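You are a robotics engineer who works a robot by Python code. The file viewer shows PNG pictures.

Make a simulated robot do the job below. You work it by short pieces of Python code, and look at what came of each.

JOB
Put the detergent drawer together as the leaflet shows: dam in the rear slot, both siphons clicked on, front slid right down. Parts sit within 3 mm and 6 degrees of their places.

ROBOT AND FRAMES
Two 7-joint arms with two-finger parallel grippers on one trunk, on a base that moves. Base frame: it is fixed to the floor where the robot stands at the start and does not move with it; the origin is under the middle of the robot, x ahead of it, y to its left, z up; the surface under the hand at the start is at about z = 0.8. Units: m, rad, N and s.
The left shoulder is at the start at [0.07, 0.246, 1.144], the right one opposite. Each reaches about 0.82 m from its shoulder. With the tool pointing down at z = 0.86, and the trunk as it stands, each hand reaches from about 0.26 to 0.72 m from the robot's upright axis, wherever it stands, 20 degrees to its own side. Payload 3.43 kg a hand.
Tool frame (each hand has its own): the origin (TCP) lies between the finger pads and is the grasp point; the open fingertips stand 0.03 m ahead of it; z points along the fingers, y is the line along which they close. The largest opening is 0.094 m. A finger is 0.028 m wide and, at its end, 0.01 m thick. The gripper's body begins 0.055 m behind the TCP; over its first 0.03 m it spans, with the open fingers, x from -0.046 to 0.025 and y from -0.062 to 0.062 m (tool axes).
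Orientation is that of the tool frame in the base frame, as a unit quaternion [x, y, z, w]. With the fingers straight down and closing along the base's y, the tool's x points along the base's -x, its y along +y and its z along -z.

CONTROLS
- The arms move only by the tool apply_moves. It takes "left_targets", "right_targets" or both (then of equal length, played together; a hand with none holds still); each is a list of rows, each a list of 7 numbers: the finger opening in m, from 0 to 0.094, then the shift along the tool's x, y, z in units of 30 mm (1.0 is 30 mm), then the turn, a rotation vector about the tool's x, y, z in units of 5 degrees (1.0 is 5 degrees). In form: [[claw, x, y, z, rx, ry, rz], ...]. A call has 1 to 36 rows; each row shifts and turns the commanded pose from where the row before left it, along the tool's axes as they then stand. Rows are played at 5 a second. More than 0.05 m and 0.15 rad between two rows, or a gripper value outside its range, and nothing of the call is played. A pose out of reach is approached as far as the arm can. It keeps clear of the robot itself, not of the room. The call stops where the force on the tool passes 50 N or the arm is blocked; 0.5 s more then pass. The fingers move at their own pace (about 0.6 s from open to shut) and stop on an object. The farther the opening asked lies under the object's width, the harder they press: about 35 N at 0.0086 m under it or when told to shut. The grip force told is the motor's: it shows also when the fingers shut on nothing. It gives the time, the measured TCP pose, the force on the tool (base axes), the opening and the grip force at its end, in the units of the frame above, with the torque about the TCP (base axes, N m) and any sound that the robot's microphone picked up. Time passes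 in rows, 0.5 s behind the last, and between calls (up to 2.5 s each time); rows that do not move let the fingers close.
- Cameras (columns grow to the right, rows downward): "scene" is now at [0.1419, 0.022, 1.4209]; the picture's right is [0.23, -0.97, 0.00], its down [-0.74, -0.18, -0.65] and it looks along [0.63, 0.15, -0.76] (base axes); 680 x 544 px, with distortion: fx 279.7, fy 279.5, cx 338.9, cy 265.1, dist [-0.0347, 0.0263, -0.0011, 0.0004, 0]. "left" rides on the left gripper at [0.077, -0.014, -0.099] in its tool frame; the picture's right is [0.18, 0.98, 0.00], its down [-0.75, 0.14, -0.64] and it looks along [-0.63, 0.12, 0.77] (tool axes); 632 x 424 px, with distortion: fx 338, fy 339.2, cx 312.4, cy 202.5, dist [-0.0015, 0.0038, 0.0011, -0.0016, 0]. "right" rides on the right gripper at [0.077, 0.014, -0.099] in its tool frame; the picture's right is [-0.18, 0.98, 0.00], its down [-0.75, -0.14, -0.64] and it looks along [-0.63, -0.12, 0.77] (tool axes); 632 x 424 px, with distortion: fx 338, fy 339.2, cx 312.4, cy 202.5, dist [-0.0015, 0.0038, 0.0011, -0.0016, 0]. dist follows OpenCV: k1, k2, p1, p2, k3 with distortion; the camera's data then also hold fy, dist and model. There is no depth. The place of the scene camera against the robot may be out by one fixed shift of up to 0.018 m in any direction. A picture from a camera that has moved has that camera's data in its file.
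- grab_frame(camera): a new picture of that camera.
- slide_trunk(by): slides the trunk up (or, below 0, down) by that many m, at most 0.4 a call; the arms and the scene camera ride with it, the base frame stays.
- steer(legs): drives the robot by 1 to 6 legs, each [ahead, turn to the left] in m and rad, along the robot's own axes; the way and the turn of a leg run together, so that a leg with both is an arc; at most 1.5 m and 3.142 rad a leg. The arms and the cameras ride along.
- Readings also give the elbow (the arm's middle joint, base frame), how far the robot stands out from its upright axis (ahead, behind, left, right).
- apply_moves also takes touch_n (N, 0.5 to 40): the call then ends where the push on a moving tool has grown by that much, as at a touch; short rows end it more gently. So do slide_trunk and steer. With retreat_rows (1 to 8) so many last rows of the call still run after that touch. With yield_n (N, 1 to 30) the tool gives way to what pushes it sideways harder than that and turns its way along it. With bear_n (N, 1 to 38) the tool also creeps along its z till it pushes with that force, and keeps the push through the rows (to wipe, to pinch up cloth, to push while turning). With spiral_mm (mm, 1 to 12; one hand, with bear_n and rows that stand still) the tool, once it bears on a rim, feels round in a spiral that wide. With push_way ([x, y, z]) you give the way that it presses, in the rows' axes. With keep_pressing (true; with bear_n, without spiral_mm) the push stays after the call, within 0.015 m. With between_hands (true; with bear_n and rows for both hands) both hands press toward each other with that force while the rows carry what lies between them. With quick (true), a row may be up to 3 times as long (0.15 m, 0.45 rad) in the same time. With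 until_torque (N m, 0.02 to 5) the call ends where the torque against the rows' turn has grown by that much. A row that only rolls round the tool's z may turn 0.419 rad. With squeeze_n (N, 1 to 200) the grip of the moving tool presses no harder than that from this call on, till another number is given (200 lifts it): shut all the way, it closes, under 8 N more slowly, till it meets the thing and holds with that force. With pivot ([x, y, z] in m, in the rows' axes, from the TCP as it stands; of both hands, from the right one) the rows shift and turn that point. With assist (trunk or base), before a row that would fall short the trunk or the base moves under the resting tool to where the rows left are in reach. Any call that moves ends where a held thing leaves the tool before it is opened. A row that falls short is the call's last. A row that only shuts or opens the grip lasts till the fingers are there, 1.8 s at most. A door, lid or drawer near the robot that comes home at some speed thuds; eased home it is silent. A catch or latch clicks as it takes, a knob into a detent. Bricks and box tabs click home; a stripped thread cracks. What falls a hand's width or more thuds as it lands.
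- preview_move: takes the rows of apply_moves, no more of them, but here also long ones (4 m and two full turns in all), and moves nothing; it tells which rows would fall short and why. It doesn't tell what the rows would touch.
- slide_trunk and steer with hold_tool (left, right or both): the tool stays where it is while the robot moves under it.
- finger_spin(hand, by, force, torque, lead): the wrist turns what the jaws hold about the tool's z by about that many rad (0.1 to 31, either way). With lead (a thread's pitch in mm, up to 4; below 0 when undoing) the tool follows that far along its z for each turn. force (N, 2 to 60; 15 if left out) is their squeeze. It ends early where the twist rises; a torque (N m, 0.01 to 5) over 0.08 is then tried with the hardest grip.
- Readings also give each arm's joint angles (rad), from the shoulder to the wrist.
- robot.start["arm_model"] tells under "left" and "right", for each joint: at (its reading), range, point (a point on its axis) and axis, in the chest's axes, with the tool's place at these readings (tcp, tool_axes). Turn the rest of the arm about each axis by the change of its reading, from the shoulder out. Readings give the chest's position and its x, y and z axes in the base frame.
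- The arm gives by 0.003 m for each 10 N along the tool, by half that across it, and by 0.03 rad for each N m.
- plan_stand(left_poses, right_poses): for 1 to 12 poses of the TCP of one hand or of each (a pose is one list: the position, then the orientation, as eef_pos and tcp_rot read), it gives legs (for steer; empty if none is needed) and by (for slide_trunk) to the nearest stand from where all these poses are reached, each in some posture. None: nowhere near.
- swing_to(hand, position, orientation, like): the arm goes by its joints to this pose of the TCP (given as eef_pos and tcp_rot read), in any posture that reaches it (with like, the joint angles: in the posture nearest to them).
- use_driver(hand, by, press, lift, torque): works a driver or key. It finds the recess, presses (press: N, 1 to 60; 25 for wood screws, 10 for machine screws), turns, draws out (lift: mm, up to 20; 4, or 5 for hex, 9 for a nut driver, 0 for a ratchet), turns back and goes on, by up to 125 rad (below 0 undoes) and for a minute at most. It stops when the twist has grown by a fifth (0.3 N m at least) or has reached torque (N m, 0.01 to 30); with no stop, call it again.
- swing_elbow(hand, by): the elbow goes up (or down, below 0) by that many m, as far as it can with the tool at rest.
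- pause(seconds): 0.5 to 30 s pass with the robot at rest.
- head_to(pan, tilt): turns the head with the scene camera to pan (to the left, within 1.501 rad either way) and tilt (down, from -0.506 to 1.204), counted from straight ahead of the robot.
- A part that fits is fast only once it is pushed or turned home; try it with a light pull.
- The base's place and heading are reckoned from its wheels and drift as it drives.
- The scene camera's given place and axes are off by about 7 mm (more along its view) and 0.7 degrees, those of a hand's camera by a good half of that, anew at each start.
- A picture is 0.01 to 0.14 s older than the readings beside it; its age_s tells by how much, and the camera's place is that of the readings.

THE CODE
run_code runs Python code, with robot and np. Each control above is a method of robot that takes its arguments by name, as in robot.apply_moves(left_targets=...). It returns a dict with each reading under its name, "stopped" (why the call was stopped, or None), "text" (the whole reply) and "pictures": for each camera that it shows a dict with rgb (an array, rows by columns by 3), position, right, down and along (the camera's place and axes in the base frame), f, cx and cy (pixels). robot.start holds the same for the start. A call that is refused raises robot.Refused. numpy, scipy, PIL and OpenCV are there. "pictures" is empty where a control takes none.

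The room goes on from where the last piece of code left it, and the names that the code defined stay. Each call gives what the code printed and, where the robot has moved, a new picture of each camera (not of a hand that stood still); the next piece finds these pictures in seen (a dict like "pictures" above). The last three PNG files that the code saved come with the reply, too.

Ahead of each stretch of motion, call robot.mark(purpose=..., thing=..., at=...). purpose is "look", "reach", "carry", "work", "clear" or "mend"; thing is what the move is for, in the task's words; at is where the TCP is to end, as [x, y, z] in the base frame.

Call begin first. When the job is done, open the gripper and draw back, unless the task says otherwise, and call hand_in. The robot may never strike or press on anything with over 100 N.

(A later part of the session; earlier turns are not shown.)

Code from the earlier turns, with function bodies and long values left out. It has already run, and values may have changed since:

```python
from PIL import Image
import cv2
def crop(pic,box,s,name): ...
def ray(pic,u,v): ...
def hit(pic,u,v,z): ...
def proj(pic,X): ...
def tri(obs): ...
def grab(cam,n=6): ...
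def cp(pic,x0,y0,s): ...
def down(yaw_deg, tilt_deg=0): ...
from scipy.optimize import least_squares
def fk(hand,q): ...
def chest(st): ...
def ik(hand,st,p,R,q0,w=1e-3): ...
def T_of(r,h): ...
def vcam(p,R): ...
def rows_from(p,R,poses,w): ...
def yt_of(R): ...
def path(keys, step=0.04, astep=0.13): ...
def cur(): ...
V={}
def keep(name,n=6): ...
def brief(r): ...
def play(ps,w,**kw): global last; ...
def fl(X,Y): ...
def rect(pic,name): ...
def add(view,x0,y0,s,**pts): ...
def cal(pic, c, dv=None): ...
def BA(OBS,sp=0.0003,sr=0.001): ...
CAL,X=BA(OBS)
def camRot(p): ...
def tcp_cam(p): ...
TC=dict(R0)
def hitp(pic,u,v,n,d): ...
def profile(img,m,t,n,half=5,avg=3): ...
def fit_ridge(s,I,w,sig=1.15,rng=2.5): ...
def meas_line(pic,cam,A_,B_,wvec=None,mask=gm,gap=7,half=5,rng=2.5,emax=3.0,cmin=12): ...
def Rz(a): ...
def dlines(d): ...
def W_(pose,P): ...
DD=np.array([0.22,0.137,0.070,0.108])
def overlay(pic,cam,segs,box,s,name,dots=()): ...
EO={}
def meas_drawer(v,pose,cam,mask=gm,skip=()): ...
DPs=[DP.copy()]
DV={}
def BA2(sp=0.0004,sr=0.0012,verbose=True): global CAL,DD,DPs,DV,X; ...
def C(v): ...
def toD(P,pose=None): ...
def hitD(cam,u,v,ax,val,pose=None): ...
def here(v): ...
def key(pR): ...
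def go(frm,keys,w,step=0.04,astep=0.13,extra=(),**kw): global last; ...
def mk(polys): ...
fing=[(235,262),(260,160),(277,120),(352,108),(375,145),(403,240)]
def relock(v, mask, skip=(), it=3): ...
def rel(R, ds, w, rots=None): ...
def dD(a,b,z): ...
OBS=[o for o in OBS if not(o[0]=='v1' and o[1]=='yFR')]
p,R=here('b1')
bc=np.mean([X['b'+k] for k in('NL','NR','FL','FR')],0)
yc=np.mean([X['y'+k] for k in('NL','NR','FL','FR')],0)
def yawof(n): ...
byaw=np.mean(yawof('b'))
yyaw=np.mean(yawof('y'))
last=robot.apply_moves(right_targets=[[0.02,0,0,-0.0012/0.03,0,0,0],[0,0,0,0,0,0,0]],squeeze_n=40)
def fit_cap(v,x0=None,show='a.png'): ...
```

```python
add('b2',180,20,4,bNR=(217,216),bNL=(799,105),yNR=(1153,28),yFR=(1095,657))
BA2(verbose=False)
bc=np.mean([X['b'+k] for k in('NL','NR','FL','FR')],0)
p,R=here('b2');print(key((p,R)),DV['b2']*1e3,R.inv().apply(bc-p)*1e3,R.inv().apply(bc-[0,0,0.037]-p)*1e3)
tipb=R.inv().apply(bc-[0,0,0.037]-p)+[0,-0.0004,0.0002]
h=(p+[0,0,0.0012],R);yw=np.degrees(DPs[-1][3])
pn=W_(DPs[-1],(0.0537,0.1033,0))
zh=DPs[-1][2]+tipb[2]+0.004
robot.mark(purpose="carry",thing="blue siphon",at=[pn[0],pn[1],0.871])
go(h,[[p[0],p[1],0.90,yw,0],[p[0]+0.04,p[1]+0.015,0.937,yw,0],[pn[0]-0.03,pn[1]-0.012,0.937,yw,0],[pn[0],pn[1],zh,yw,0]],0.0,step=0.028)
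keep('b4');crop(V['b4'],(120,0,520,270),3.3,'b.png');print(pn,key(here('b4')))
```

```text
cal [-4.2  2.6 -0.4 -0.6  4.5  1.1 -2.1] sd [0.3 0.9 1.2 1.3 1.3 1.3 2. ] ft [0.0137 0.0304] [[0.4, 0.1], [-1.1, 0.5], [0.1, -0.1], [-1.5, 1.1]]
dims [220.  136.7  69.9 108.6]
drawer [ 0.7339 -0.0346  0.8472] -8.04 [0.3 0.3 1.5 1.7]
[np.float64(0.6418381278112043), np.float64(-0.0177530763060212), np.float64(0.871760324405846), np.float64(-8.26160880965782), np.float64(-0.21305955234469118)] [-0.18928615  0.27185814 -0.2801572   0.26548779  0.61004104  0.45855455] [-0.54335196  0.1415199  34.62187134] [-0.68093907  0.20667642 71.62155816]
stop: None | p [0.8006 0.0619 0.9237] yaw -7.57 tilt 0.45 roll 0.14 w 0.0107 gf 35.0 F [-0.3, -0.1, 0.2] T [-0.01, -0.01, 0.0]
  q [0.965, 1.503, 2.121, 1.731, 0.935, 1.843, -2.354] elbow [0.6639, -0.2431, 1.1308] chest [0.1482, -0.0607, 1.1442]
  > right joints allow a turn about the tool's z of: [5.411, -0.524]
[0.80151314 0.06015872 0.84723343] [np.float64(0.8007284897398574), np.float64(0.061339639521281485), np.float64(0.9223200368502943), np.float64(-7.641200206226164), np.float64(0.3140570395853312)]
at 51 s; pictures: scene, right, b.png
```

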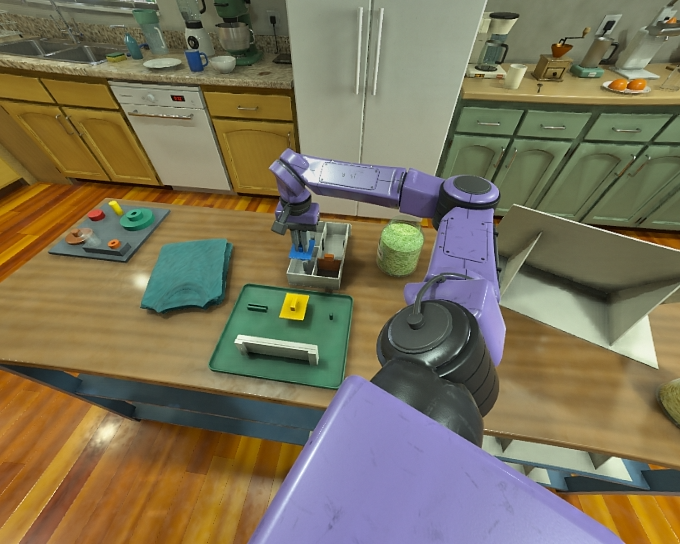

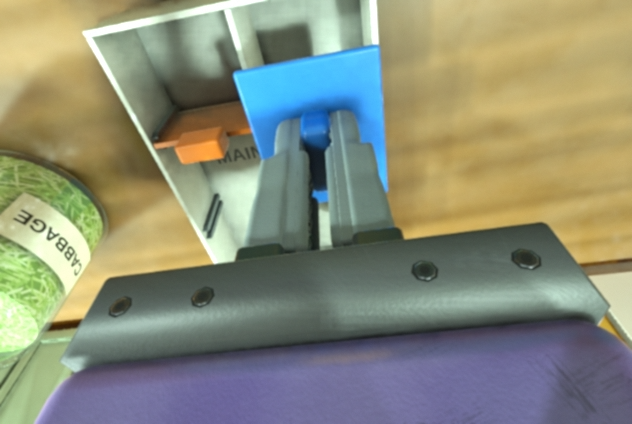

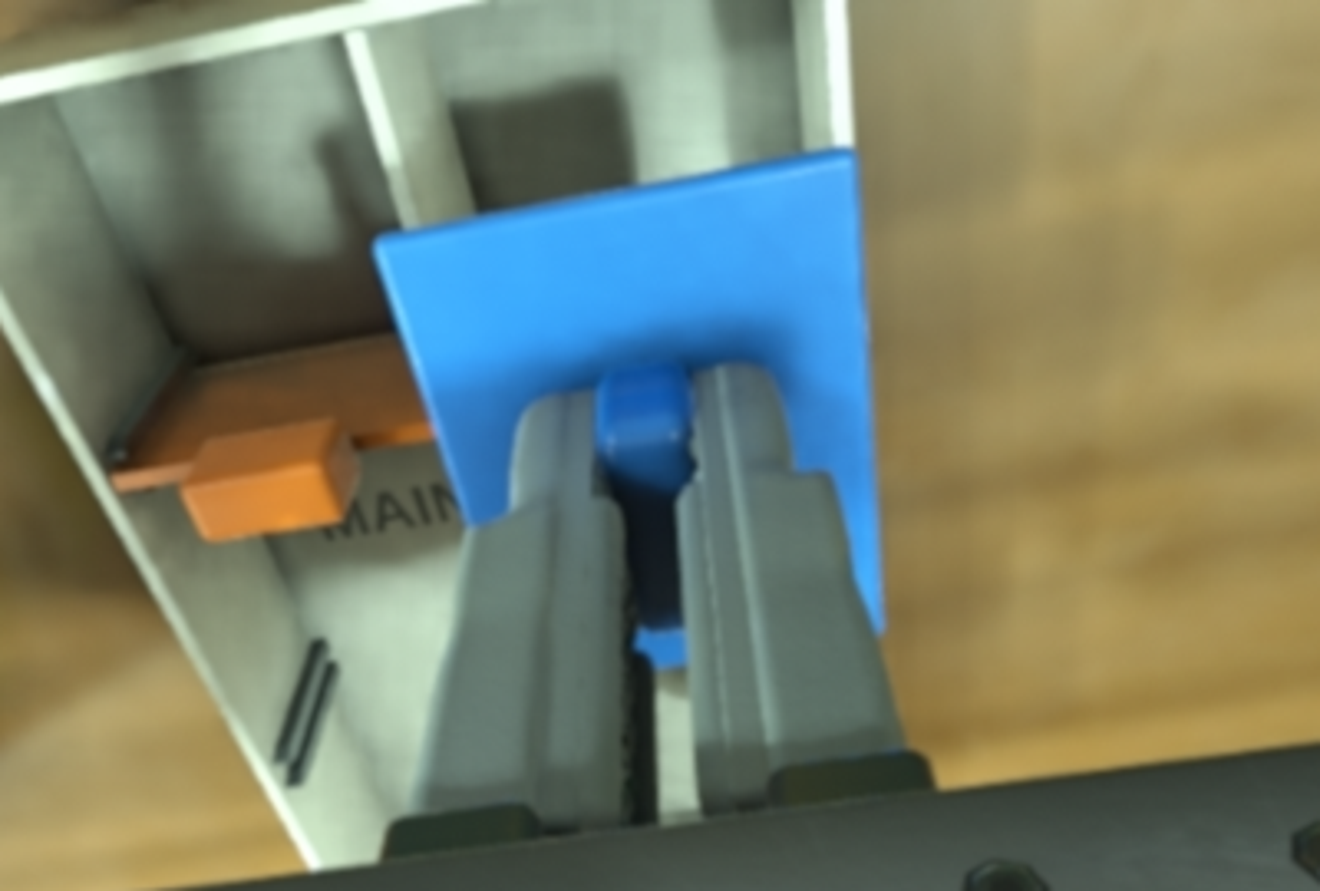

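```python
mcap=mk([fing,[(233,72),(381,43),(389,192),(280,208)]])
mdam=mcap.copy();cv2.rectangle(mdam,(135,120),(175,160),1,-1)
relock('b4',mdam)
BA2()
p,R=here('b4');print(key((p,R)),np.degrees(np.arcsin(R.apply([0,1,0])[2])));print('tip',toD(p+R.apply(tipb))*1e3,'tcp',toD(p)*1e3,'pipe',X['D_pN']*1e3)
segs=[W_(DPs[-1],[a,b]) for a,b,_ in dlines(DD).values()]
overlay(V['b4'],C('b4'),segs,(60,0,420,270),3.6,'b.png',[x[2] for x in EO['b4']])
fit_cap('b4')
S8=grab('scene');crop(S8,(270,220,360,330),9,'c.png')
```

```text
b4 {'R': 23, 'Lf': 2, 'M': 3, 'N': 16, 'F': 0, 'X': 0} [-0.1  0.   0.9 -0.8 -0.2 -2. ] rms 0.1
cal [-4.1  2.6 -0.4 -0.5  4.   0.6 -2. ] sd [0.3 0.9 1.2 1.2 1.2 1.2 2. ] ft [0.0137 0.0304] [[0.4, 0.1], [-1.1, 0.5], [0.1, -0.1], [-1.6, 1.2]]
dims [220.  136.7  69.8 108.6]
drawer [ 0.734  -0.0346  0.8471] -8.0 [0.2 0.3 1.4 1.6]
  b1 [-0.4  0.3 -0.8  0.4  1.3 -0.5] 
  b2 [-0.2  0.2 -0.3  0.2  0.6  0.5] 
  b4 [-0.1 -0.   0.6 -0.7 -0.3 -1.2] 0.11
  r4 [ 0.2 -0.1  0.  -0.2 -0.5  0.8] 0.08
  v1 [-0.4  0.1 -0.   0.   1.5  1.9] 0.11
  v2 [ 0.7  0.5  0.1  0.  -1.   0.3] 0.11
  v3 [ 0.4 -0.6  0.5 -1.8 -1.4 -0.8] 0.1
  v4 [ 0.1 -0.4  0.2 -1.  -0.1 -0.2] 0.02
  v6 [ 0.1 -0.5 -0.2  0.1  0.1  1.1] 0.1
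  v9 [-0.2  0.5 -0.2  0.4  0.  -0.5] 0.14
[(('b1', 'yFR'), array([-0.8,  1.1])), (('v1', 'D_pNb'), array([0. , 0.8])), (('v1', 'bFR'), array([-0.7, -0. ]))]
[np.float64(0.8006178311161293), np.float64(0.061136996498901974), np.float64(0.9229146483526302), np.float64(-7.707848505035887), np.float64(0.338757274028086)] -0.027807891214515244
tip [ 53.76938393 103.82463508   3.9785585 ] tcp [ 52.66265233 104.0470845   75.79473307] pipe [ 53.83534324 103.15150626 -15.5372897 ]
cap [-0.68 -0.09 33.92] [-0.03  0.73 -0.16] [17, 13, 16, 3] 0.23
at 51 s; pictures: b.png, a.png, c.png
```

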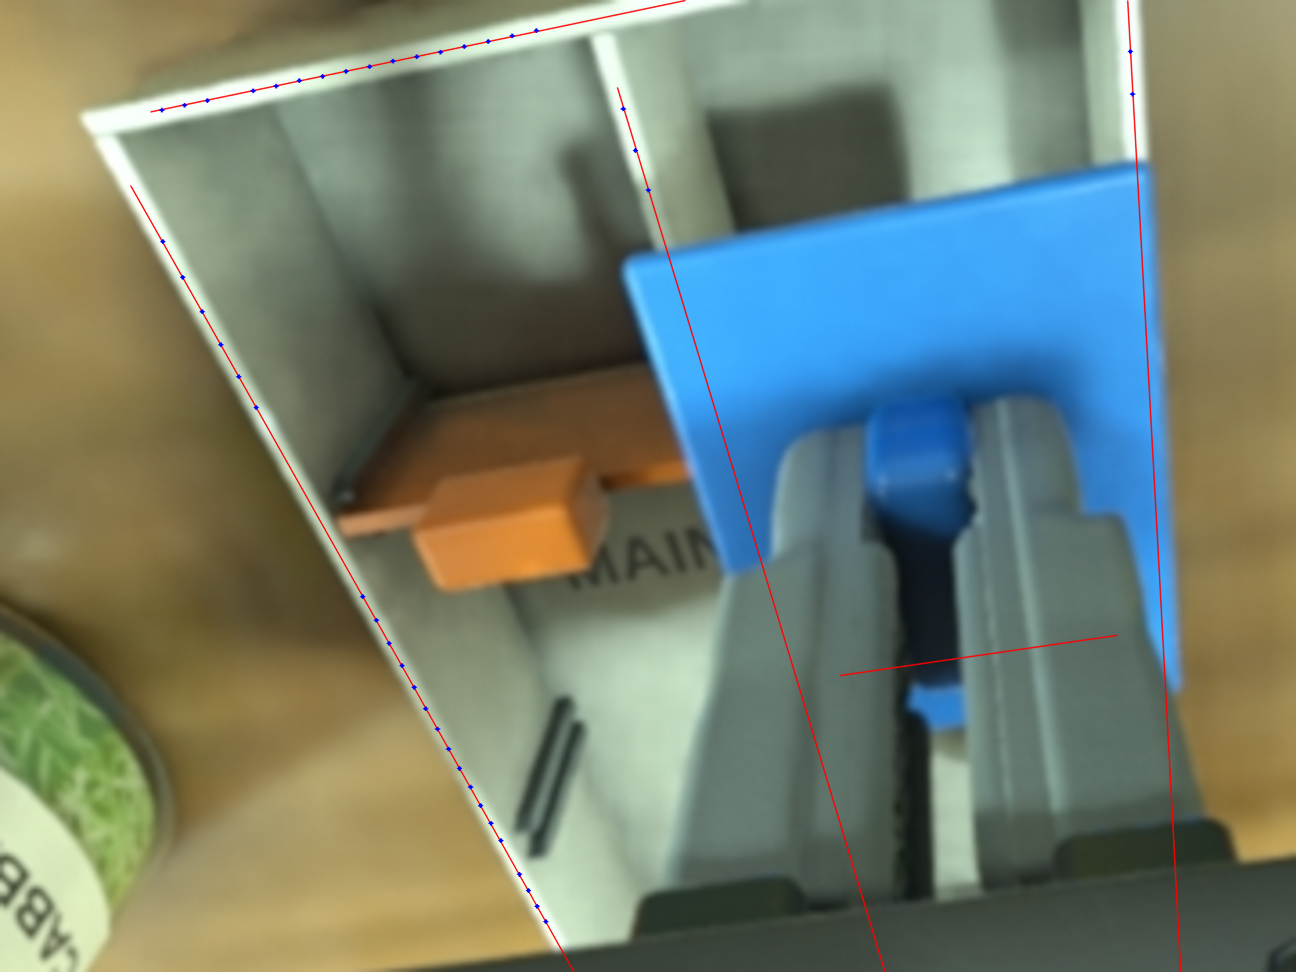

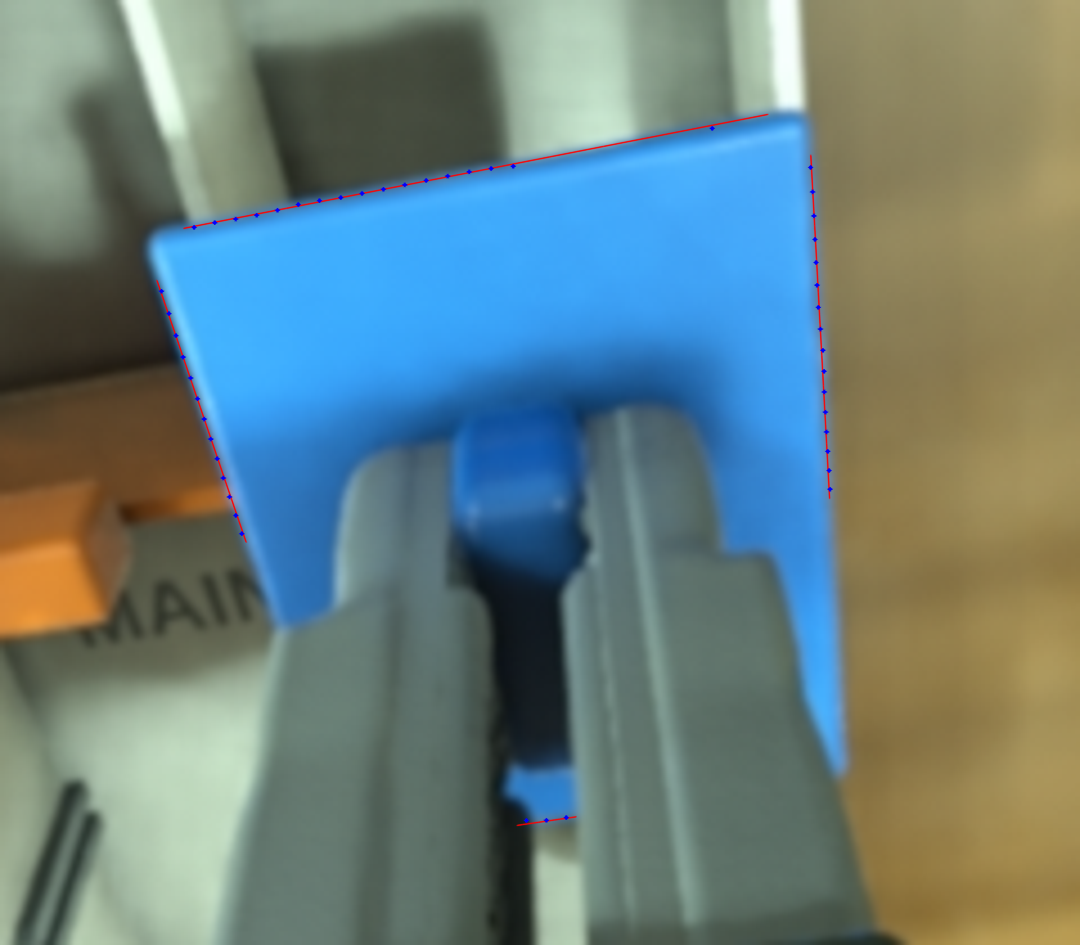

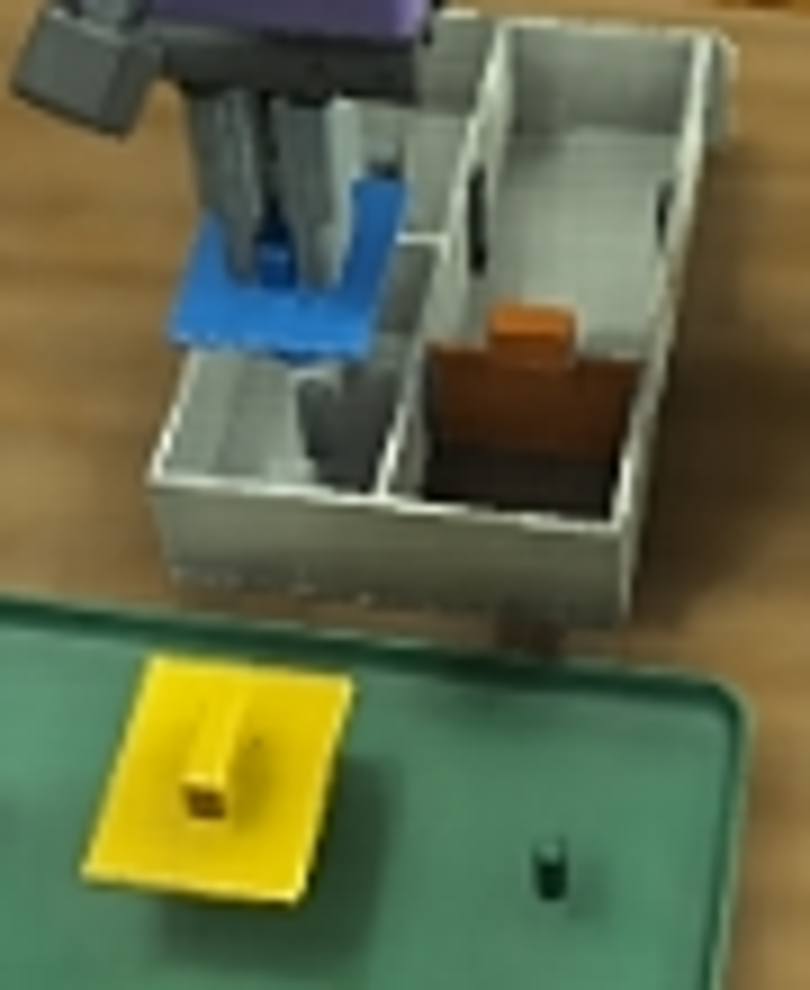

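```python
robot.mark(purpose="carry",thing="blue siphon",at=[pn[0],pn[1],0.873])
last=robot.apply_moves(right_targets=rel(R,[dD(0,-0.55,-5)]+[dD(0,0,-5)]*2+[dD(0,0,-3)]*3+[dD(0.05,0,-5)]*4+[dD(0,0,-2)]*5,0.0),touch_n=4);brief(last)
keep('b5');relock('b5',mcap);p,R=here('b5');print('tip',toD(p+R.apply(tipb))*1e3)
fit_cap('b5')
```

```text
stop: stopped in row 8 (right hand): the force on the tool changed by as much as was asked; the commanded pose now lies on the row's line, as far along as the tool got | p [0.801  0.0626 0.9017] yaw -7.68 tilt 0.35 roll -0.09 w 0.0107 gf 35.3 F [-0.5, 0.0, -0.1] T [-0.03, 0.0, 0.01]
  q [0.949, 1.496, 2.08, 1.723, 0.955, 1.772, -2.321] elbow [0.663, -0.241, 1.1258] chest [0.1485, -0.0608, 1.1441]
  > right joints allow a turn about the tool's z of: [5.236, -0.698]
  > stopped in row 8 (right hand): the force on the tool changed by as much as was asked; the commanded pose now lies on the row's line, as far along as the tool got
b5 {'R': 23, 'Lf': 2, 'M': 2, 'N': 21, 'F': 0, 'X': 0} [-1.1  0.1 -0.9  0.6  1.  -1.3] rms 0.09
tip [ 54.04597106 103.49220131 -18.02129979]
cap [-0.56 -0.18 33.77] [-0.    0.81 -0.13] [18, 6, 16, 3] 0.21
at 53 s; pictures: scene, right, a.png
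```

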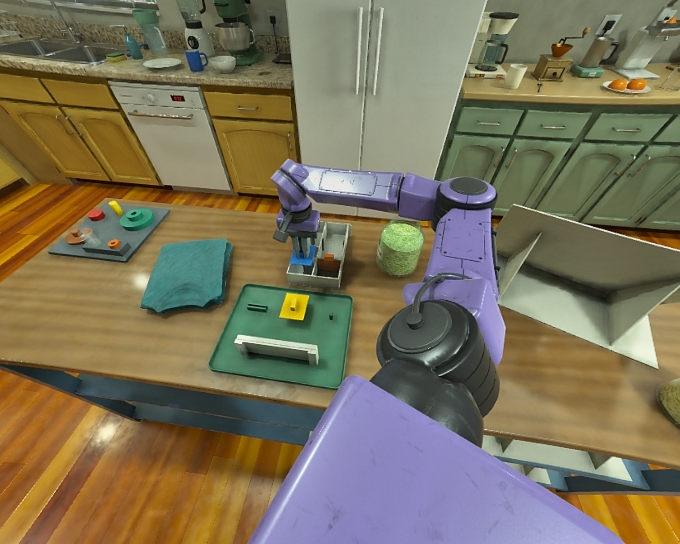

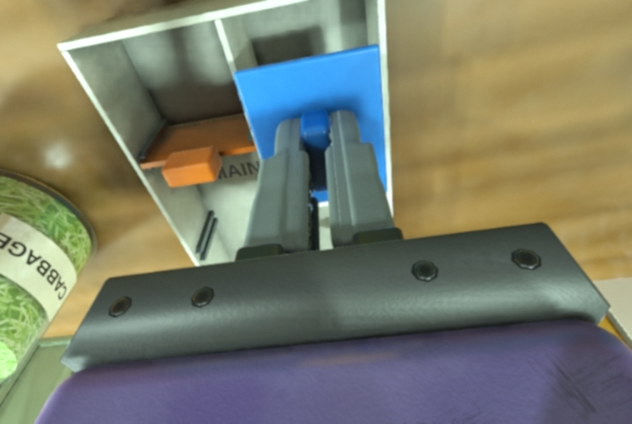

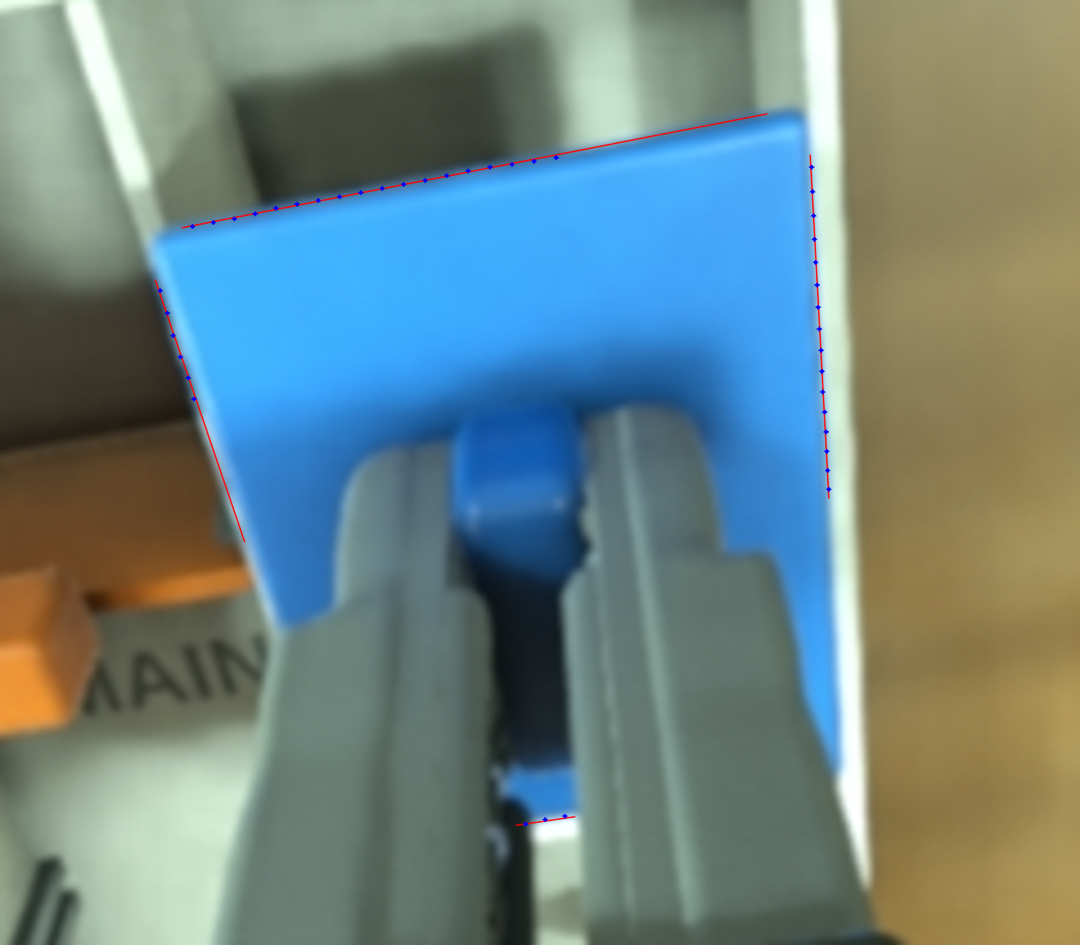

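```python
def circ(c,r,z): a=np.linspace(0,2*np.pi,40);return np.c_[c[0]+r*np.cos(a),c[1]+r*np.sin(a),np.full(40,z)]
yc=np.mean([X['y'+k] for k in('NL','NR','FL','FR')],0);print(bc,yc)
overlay(V['v4'],C('v4'),[circ(yc,0.0105,0.8015)],(310,215,370,260),10,'t1.png')
overlay(V['v3'],C('v3'),[circ(yc,0.0105,0.8015)],(310,150,370,195),10,'t2.png')
overlay(V['v3'],C('v3'),[circ(bc,0.0085,0.8015)],(320,220,380,265),10,'t3.png')
overlay(V['v9'],C('v9'),[circ(bc,0.0085,0.8015)],(60,170,120,215),10,'t4.png')
pN=W_(DPs[0],X['D_pN']);pF=W_(DPs[0],X['D_pF'])
overlay(V['v2'],C('v2'),[circ(pN,0.0045,pN[2]),circ(pN,0.0045,0.801)],(270,60,330,105),10,'t5.png')
overlay(V['v2'],C('v2'),[circ(pF,0.0065,pF[2]),circ(pF,0.0065,0.801)],(405,35,465,80),10,'t6.png')
I=[np.array(Image.open(f't{i}.png')) for i in range(1,7)]
Image.fromarray(np.vstack([np.hstack(I[i:i+2]) for i in(0,2,4)])).save('a.png')
import os
for i in range(1,7): os.remove(f't{i}.png')
```

```text
[ 0.64226    -0.01773294  0.83713648] [0.65450528 0.07176148 0.83796232]
at 53 s; pictures: a.png
```

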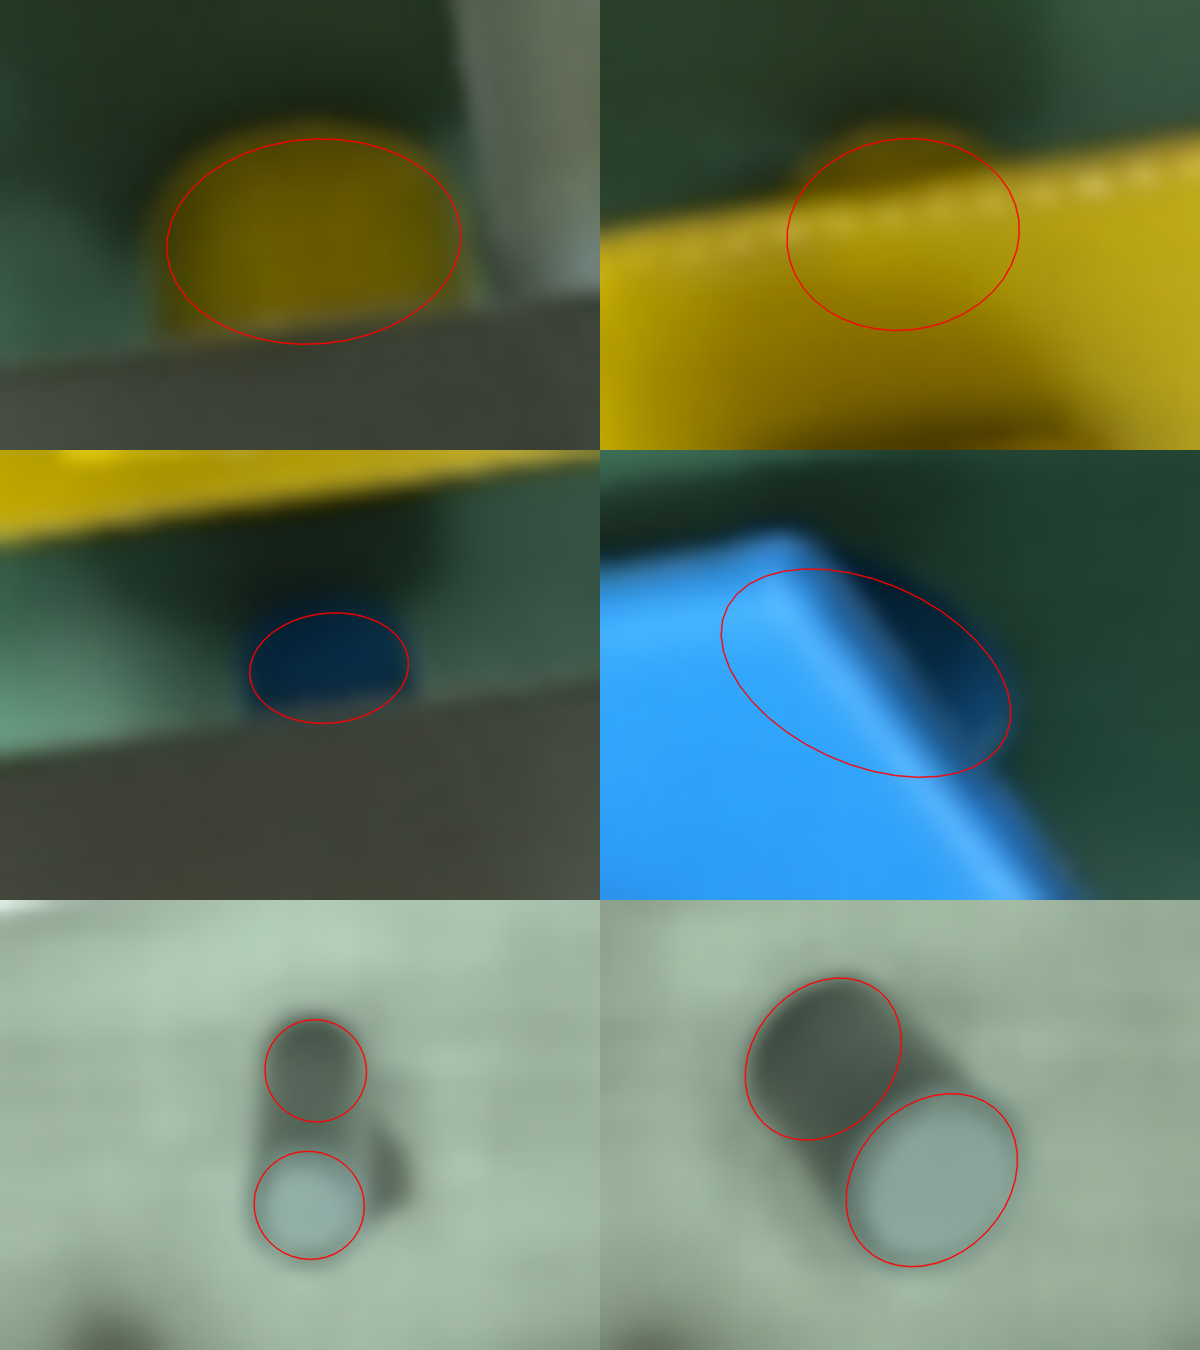

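```python
robot.mark(purpose="work",thing="blue siphon",at=[pn[0],pn[1],0.873])
last=robot.apply_moves(right_targets=[[0,0,0,0,0,0,0]]*3,bear_n=10);brief(last)
keep('b6');relock('b6',mcap);p,R=here('b6');print('tip',toD(p+R.apply(tipb))*1e3)
fit_cap('b6')
```

```text
stop: None | p [0.8008 0.063  0.8971] yaw -7.57 tilt 0.46 roll 0.03 w 0.0107 gf 34.6 F [0.3, -0.2, 0.3] T [-0.03, -0.01, 0.01]
  q [0.942, 1.494, 2.073, 1.721, 0.962, 1.749, -2.311] elbow [0.663, -0.241, 1.1258] chest [0.1477, -0.0608, 1.1442]
  > right joints allow a turn about the tool's z of: [5.236, -0.698]
b6 {'R': 27, 'Lf': 2, 'M': 2, 'N': 29, 'F': 0, 'X': 0} [ 0.  -0.8 -0.7  0.4  2.1  1.1] rms 0.1
tip [ 54.01518021 103.10005414 -23.37158737]
cap [-0.77  0.29 34.22] [-0.06  0.54 -0.14] [18, 6, 1, 3] 0.27
at 54 s; pictures: scene, right, a.png
```

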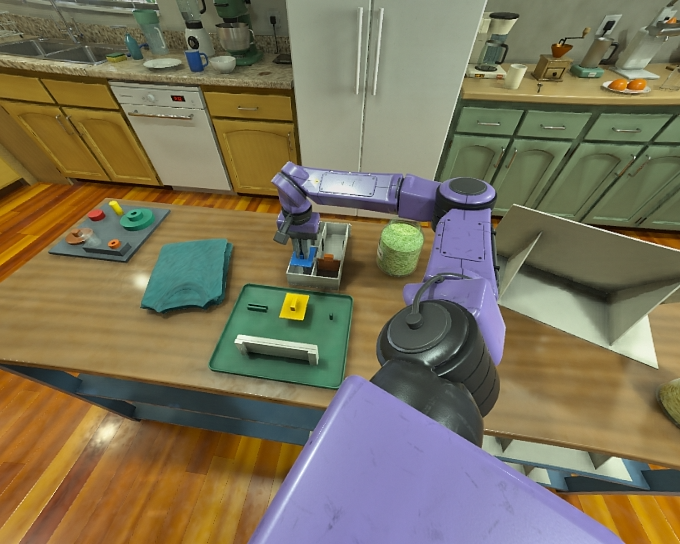

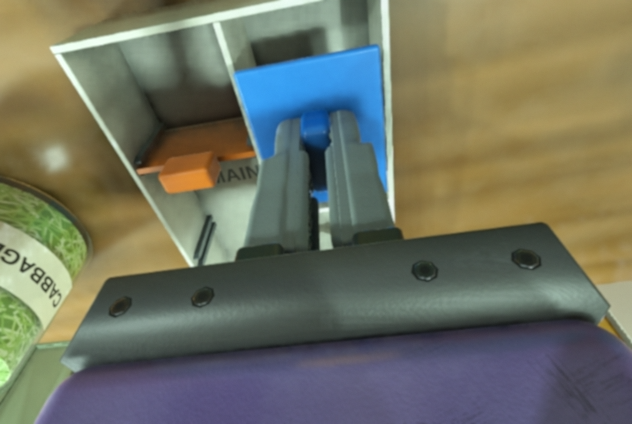

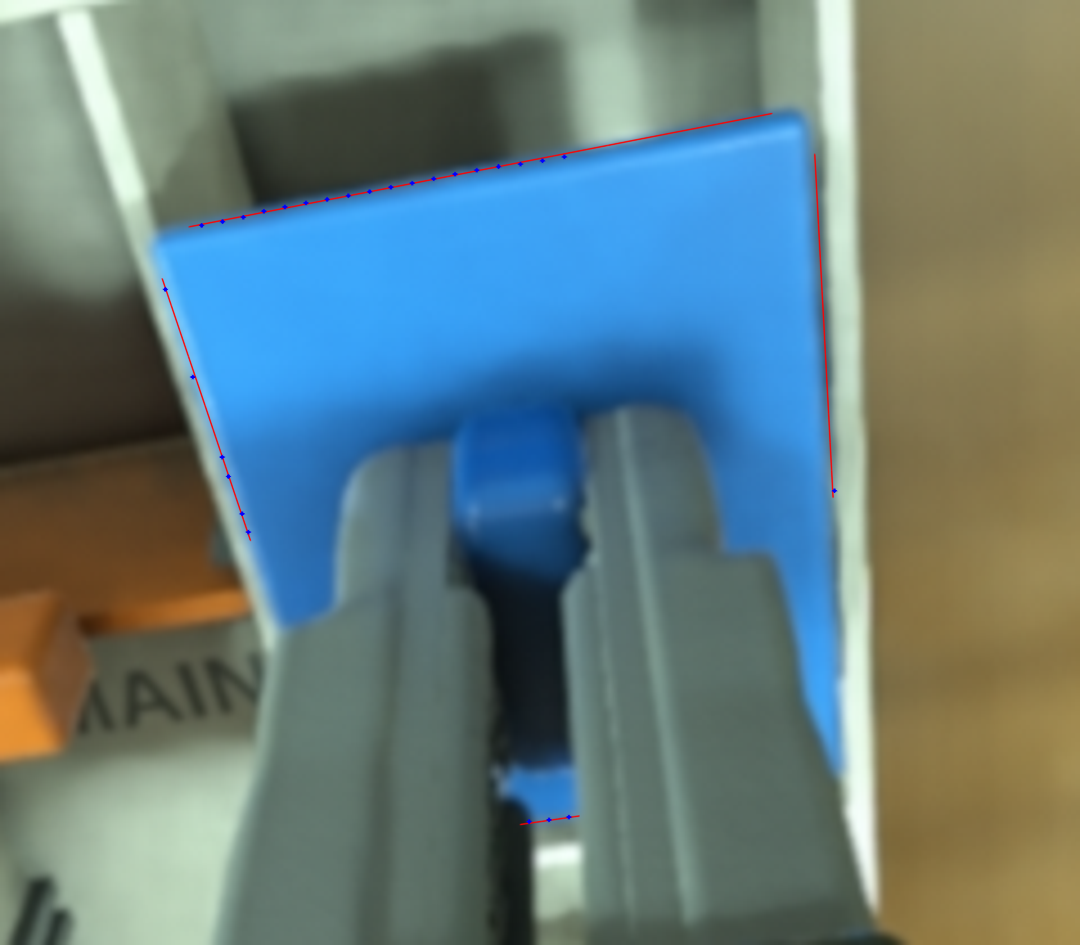

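```python
last=robot.apply_moves(right_targets=rel(R,[dD(0.05,0,-5)]*3+[dD(0,0,-2)]*6,0.0),touch_n=8);brief(last)
keep('b7');relock('b7',mcap);p,R=here('b7');print('tip',toD(p+R.apply(tipb))*1e3)
```

```text
stop: None | p [0.8017 0.0618 0.8724] yaw -7.45 tilt 0.23 roll 0.01 w 0.0107 gf 34.3 F [0.3, 0.5, 5.9] T [-0.04, 0.08, 0.06]
  q [0.92, 1.475, 2.039, 1.698, 0.979, 1.674, -2.283] elbow [0.665, -0.2395, 1.1232] chest [0.1475, -0.0607, 1.144]
  > right joints allow a turn about the tool's z of: [5.236, -0.698]
  > heard: snap
b7 {'R': 17, 'Lf': 16, 'M': 10, 'N': 42, 'F': 0, 'X': 0} [-0.5 -0.9 -1.2 -0.1  3.2  2.9] rms 0.11
tip [ 54.19672044 103.04366504 -47.12106031]
at 56 s; pictures: scene, right
```

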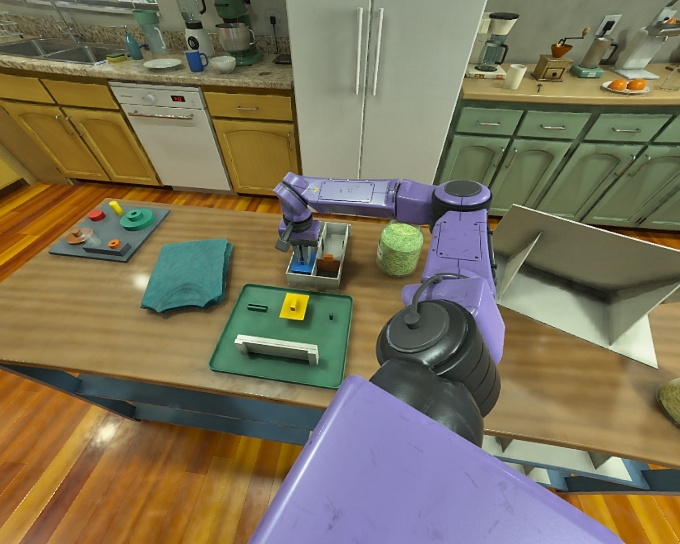

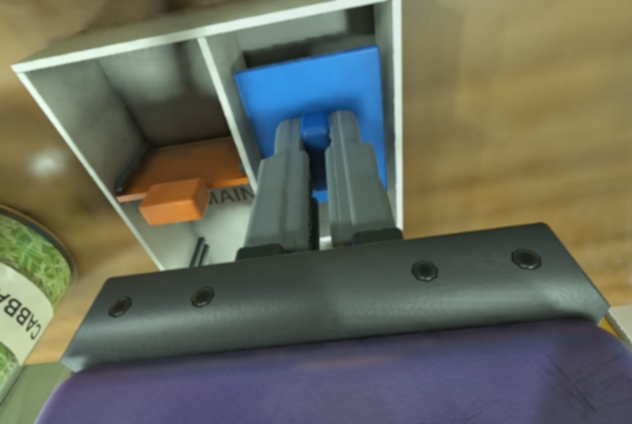

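```python
last=robot.apply_moves(right_targets=rel(R,[dD(0,0,-1.5),dD(0,0,0),dD(0,0,3.5),dD(0,0,2),dD(0,0,1.5),dD(0,0,0),dD(0,0,0)],0.0));brief(last)
keep('b8');relock('b8',mcap);p,R=here('b8');print('tip',toD(p+R.apply(tipb))*1e3)
def shift(a,b,box):
    A_=cv2.cvtColor(a['rgb'],cv2.COLOR_RGB2GRAY).astype(np.float32)[box[1]:box[3],box[0]:box[2]];B_=cv2.cvtColor(b['rgb'],cv2.COLOR_RGB2GRAY).astype(np.float32)[box[1]:box[3],box[0]:box[2]]
    try: return cv2.findTransformECC(A_,B_,np.eye(2,3,dtype=np.float32),cv2.MOTION_TRANSLATION)[1][:,2].round(2)
    except Exception as e: return None
for n,b in dict(NR=(0,50,50,95),TN=(180,20,230,60),jar=(10,230,90,300),cap=(225,55,265,95)).items(): print(n,shift(V['b7'],V['b8'],b))
```

```text
stop: None | p [0.8017 0.0632 0.8732] yaw -7.45 tilt 0.11 roll 0.12 w 0.0107 gf 35.1 F [0.2, -0.5, -3.1] T [0.11, 0.13, 0.0]
  q [0.925, 1.48, 2.035, 1.702, 0.983, 1.676, -2.281] elbow [0.6623, -0.2415, 1.1205] chest [0.149, -0.0613, 1.1443]
  > right joints allow a turn about the tool's z of: [5.236, -0.698]
b8 {'R': 14, 'Lf': 16, 'M': 9, 'N': 42, 'F': 0, 'X': 0} [ 0.6 -0.3 -2.1 -1.9 -0.6  1.2] rms 0.1
tip [ 54.08578115 103.07353283 -47.04319945]
NR [-0.02 -0.14]
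TN [-0.07 -0.13]
jar [-0.05 -0.17]
cap [0.01 0.02]
at 58 s; pictures: scene
```

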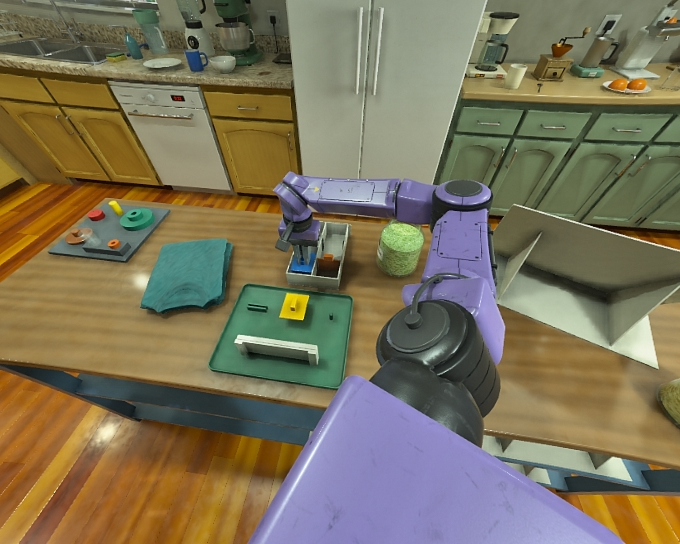

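```python
robot.mark(purpose="clear",thing="blue siphon",at=[p[0],p[1],0.905])
last=robot.apply_moves(right_targets=rel(R,[dD(0,0,-1.5)],0.024)+[[0.024,0,0,0,0,0,0]]);brief(last)
keep('b9',3);relock('b9',mcap);h=here('b9')
if last['right_width']>0.018:
    robot.mark(purpose="reach",thing="yellow siphon",at=[yc[0],yc[1],0.871])
    go(h,[[h[0][0],h[0][1],0.90,-7.7,0],[0.74,0.065,0.916,-7.7,0],[yc[0],yc[1],0.90,yyaw,0]],(0.024,0.036),step=0.028)
    keep('y1');crop(V['y1'],(100,0,550,280),3,'a.png');print(key(here('y1')))
```

```text
stop: None | p [0.8025 0.0618 0.8721] yaw -7.57 tilt 0.10 roll 0.24 w 0.0238 gf 0.2 F [0.0, 0.8, 0.0] T [0.0, 0.01, 0.0]
  q [0.925, 1.478, 2.035, 1.698, 0.984, 1.674, -2.285] elbow [0.6623, -0.2415, 1.1205] chest [0.1488, -0.0613, 1.1444]
  > right joints allow a turn about the tool's z of: [5.236, -0.698]
b9 {'R': 18, 'Lf': 12, 'M': 9, 'N': 40, 'F': 0, 'X': 0} [-0.3 -1.4 -0.2 -1.5  1.2  2.1] rms 0.12
stop: None | p [0.6551 0.0726 0.8987] yaw -7.57 tilt 0.24 roll -0.10 w 0.0357 gf 0.1 F [0.0, 1.0, 0.0] T [0.0, 0.03, -0.02]
  q [1.004, 1.567, 1.965, 2.21, 0.934, 1.726, -1.873] elbow [0.6554, -0.2579, 1.1366] chest [0.1486, -0.0613, 1.1443]
  > right joints allow a turn about the tool's z of: [4.712, -1.047]
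[np.float64(0.6558729495249054), np.float64(0.0717982189103332), np.float64(0.8987625959639953), np.float64(-7.681171781081715), np.float64(0.18419115583429316)]
at 60 s; pictures: scene, right, a.png
```

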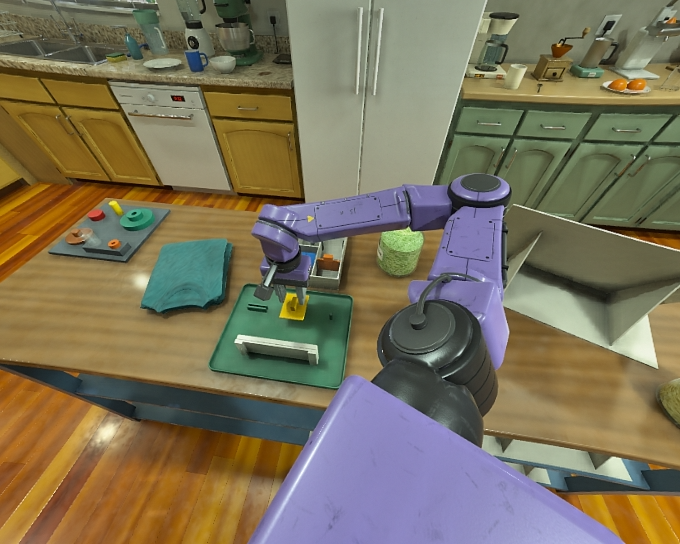

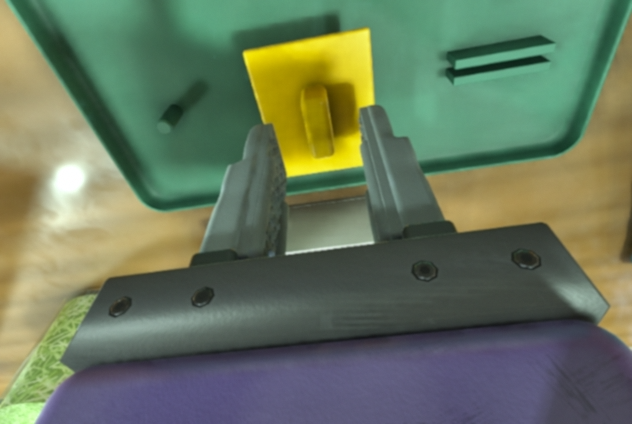

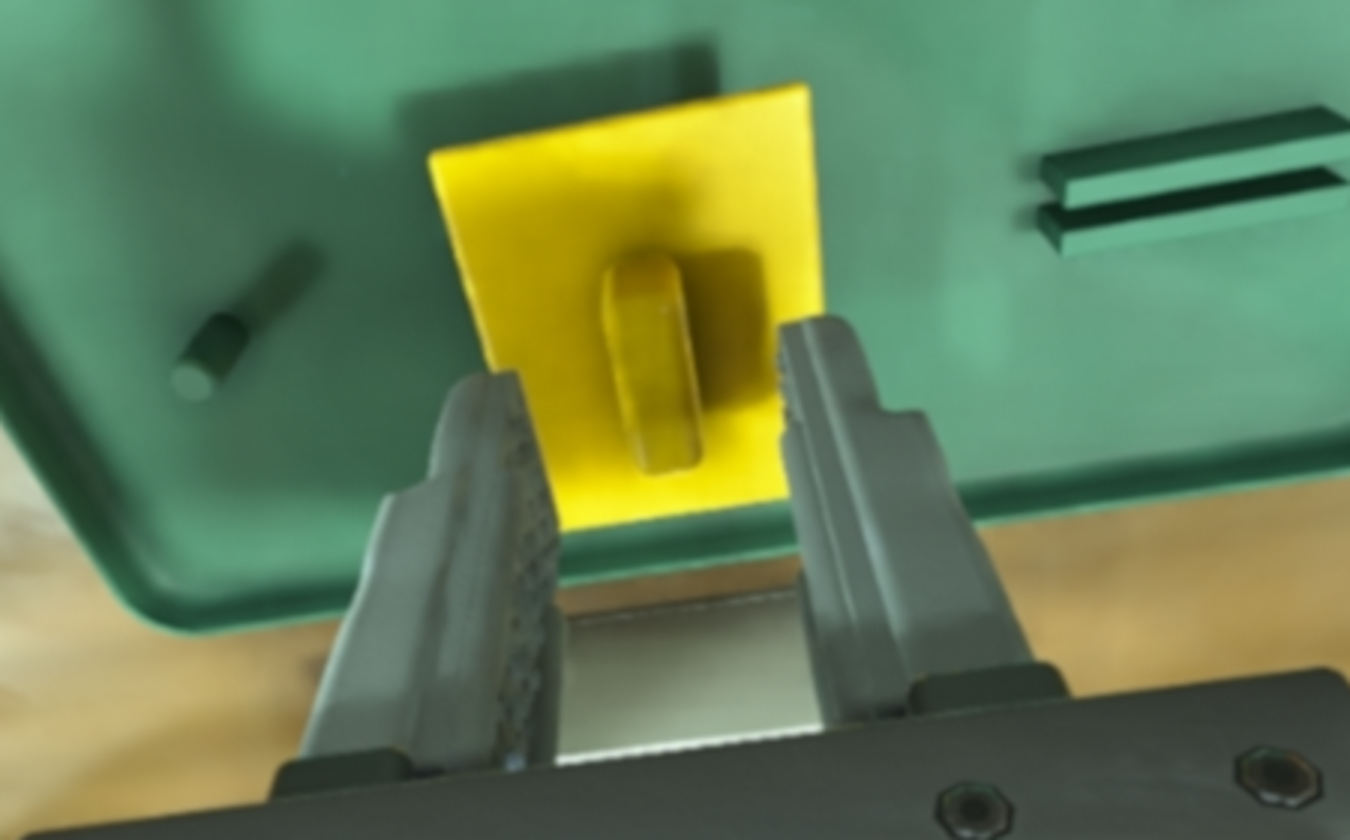

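```python
for k in('b5','b6','b7','b8','b9'): EO.pop(k,None)
add('y1',100,0,3,yNR=(429,158),yNL=(808,86))
BA2(verbose=False);h=here('y1');print(key(h),h[1].inv().apply(yc-h[0])*1e3)
go(h,[[yc[0],yc[1],0.871,yyaw,0]],(0.036,0.022),step=0.015,extra=[[0.022,0,0,0,0,0,0],[0,0,0,0,0,0,0]])
keep('y2');capy=fit_cap('y2');print(key(here('y2')))
```

```text
cal [-4.   2.7 -0.7 -0.5  4.1  0.7 -1.2] sd [0.3 0.9 1.2 1.2 1.2 1.2 1.9] ft [0.0137 0.0304] [[0.4, 0.1], [-1.4, 0.6], [0.1, -0.1], [-1.8, 1.3]]
dims [219.9 136.6  69.8 108.5]
drawer [ 0.7341 -0.0345  0.8473] -8.01 [0.2 0.3 1.4 1.6]
[np.float64(0.6543360105463426), np.float64(0.072097635596656), np.float64(0.8986756252749206), np.float64(-7.674528274963319), np.float64(0.11763917683195893)] [-0.08798805 -0.25572117 60.71387227]
stop: None | p [0.6554 0.0734 0.8717] yaw -7.57 tilt 0.24 roll -0.21 w 0.0108 gf 34.7 F [0.7, -0.4, 2.3] T [-0.04, 0.01, -0.03]
  q [0.976, 1.546, 1.915, 2.19, 0.913, 1.651, -1.831] elbow [0.6563, -0.2537, 1.1337] chest [0.1485, -0.0614, 1.1444]
  > right joints allow a turn about the tool's z of: [4.712, -1.047]
cap [-1.59 -0.12 33.78] [-0.01  0.62 -0.11] [21, 13, 16, 3] 0.14
[np.float64(0.6545218848693494), np.float64(0.07224639101273891), np.float64(0.871837495971925), np.float64(-7.627193715033908), np.float64(0.11669115727271252)]
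at 62 s; pictures: scene, right, a.png
```

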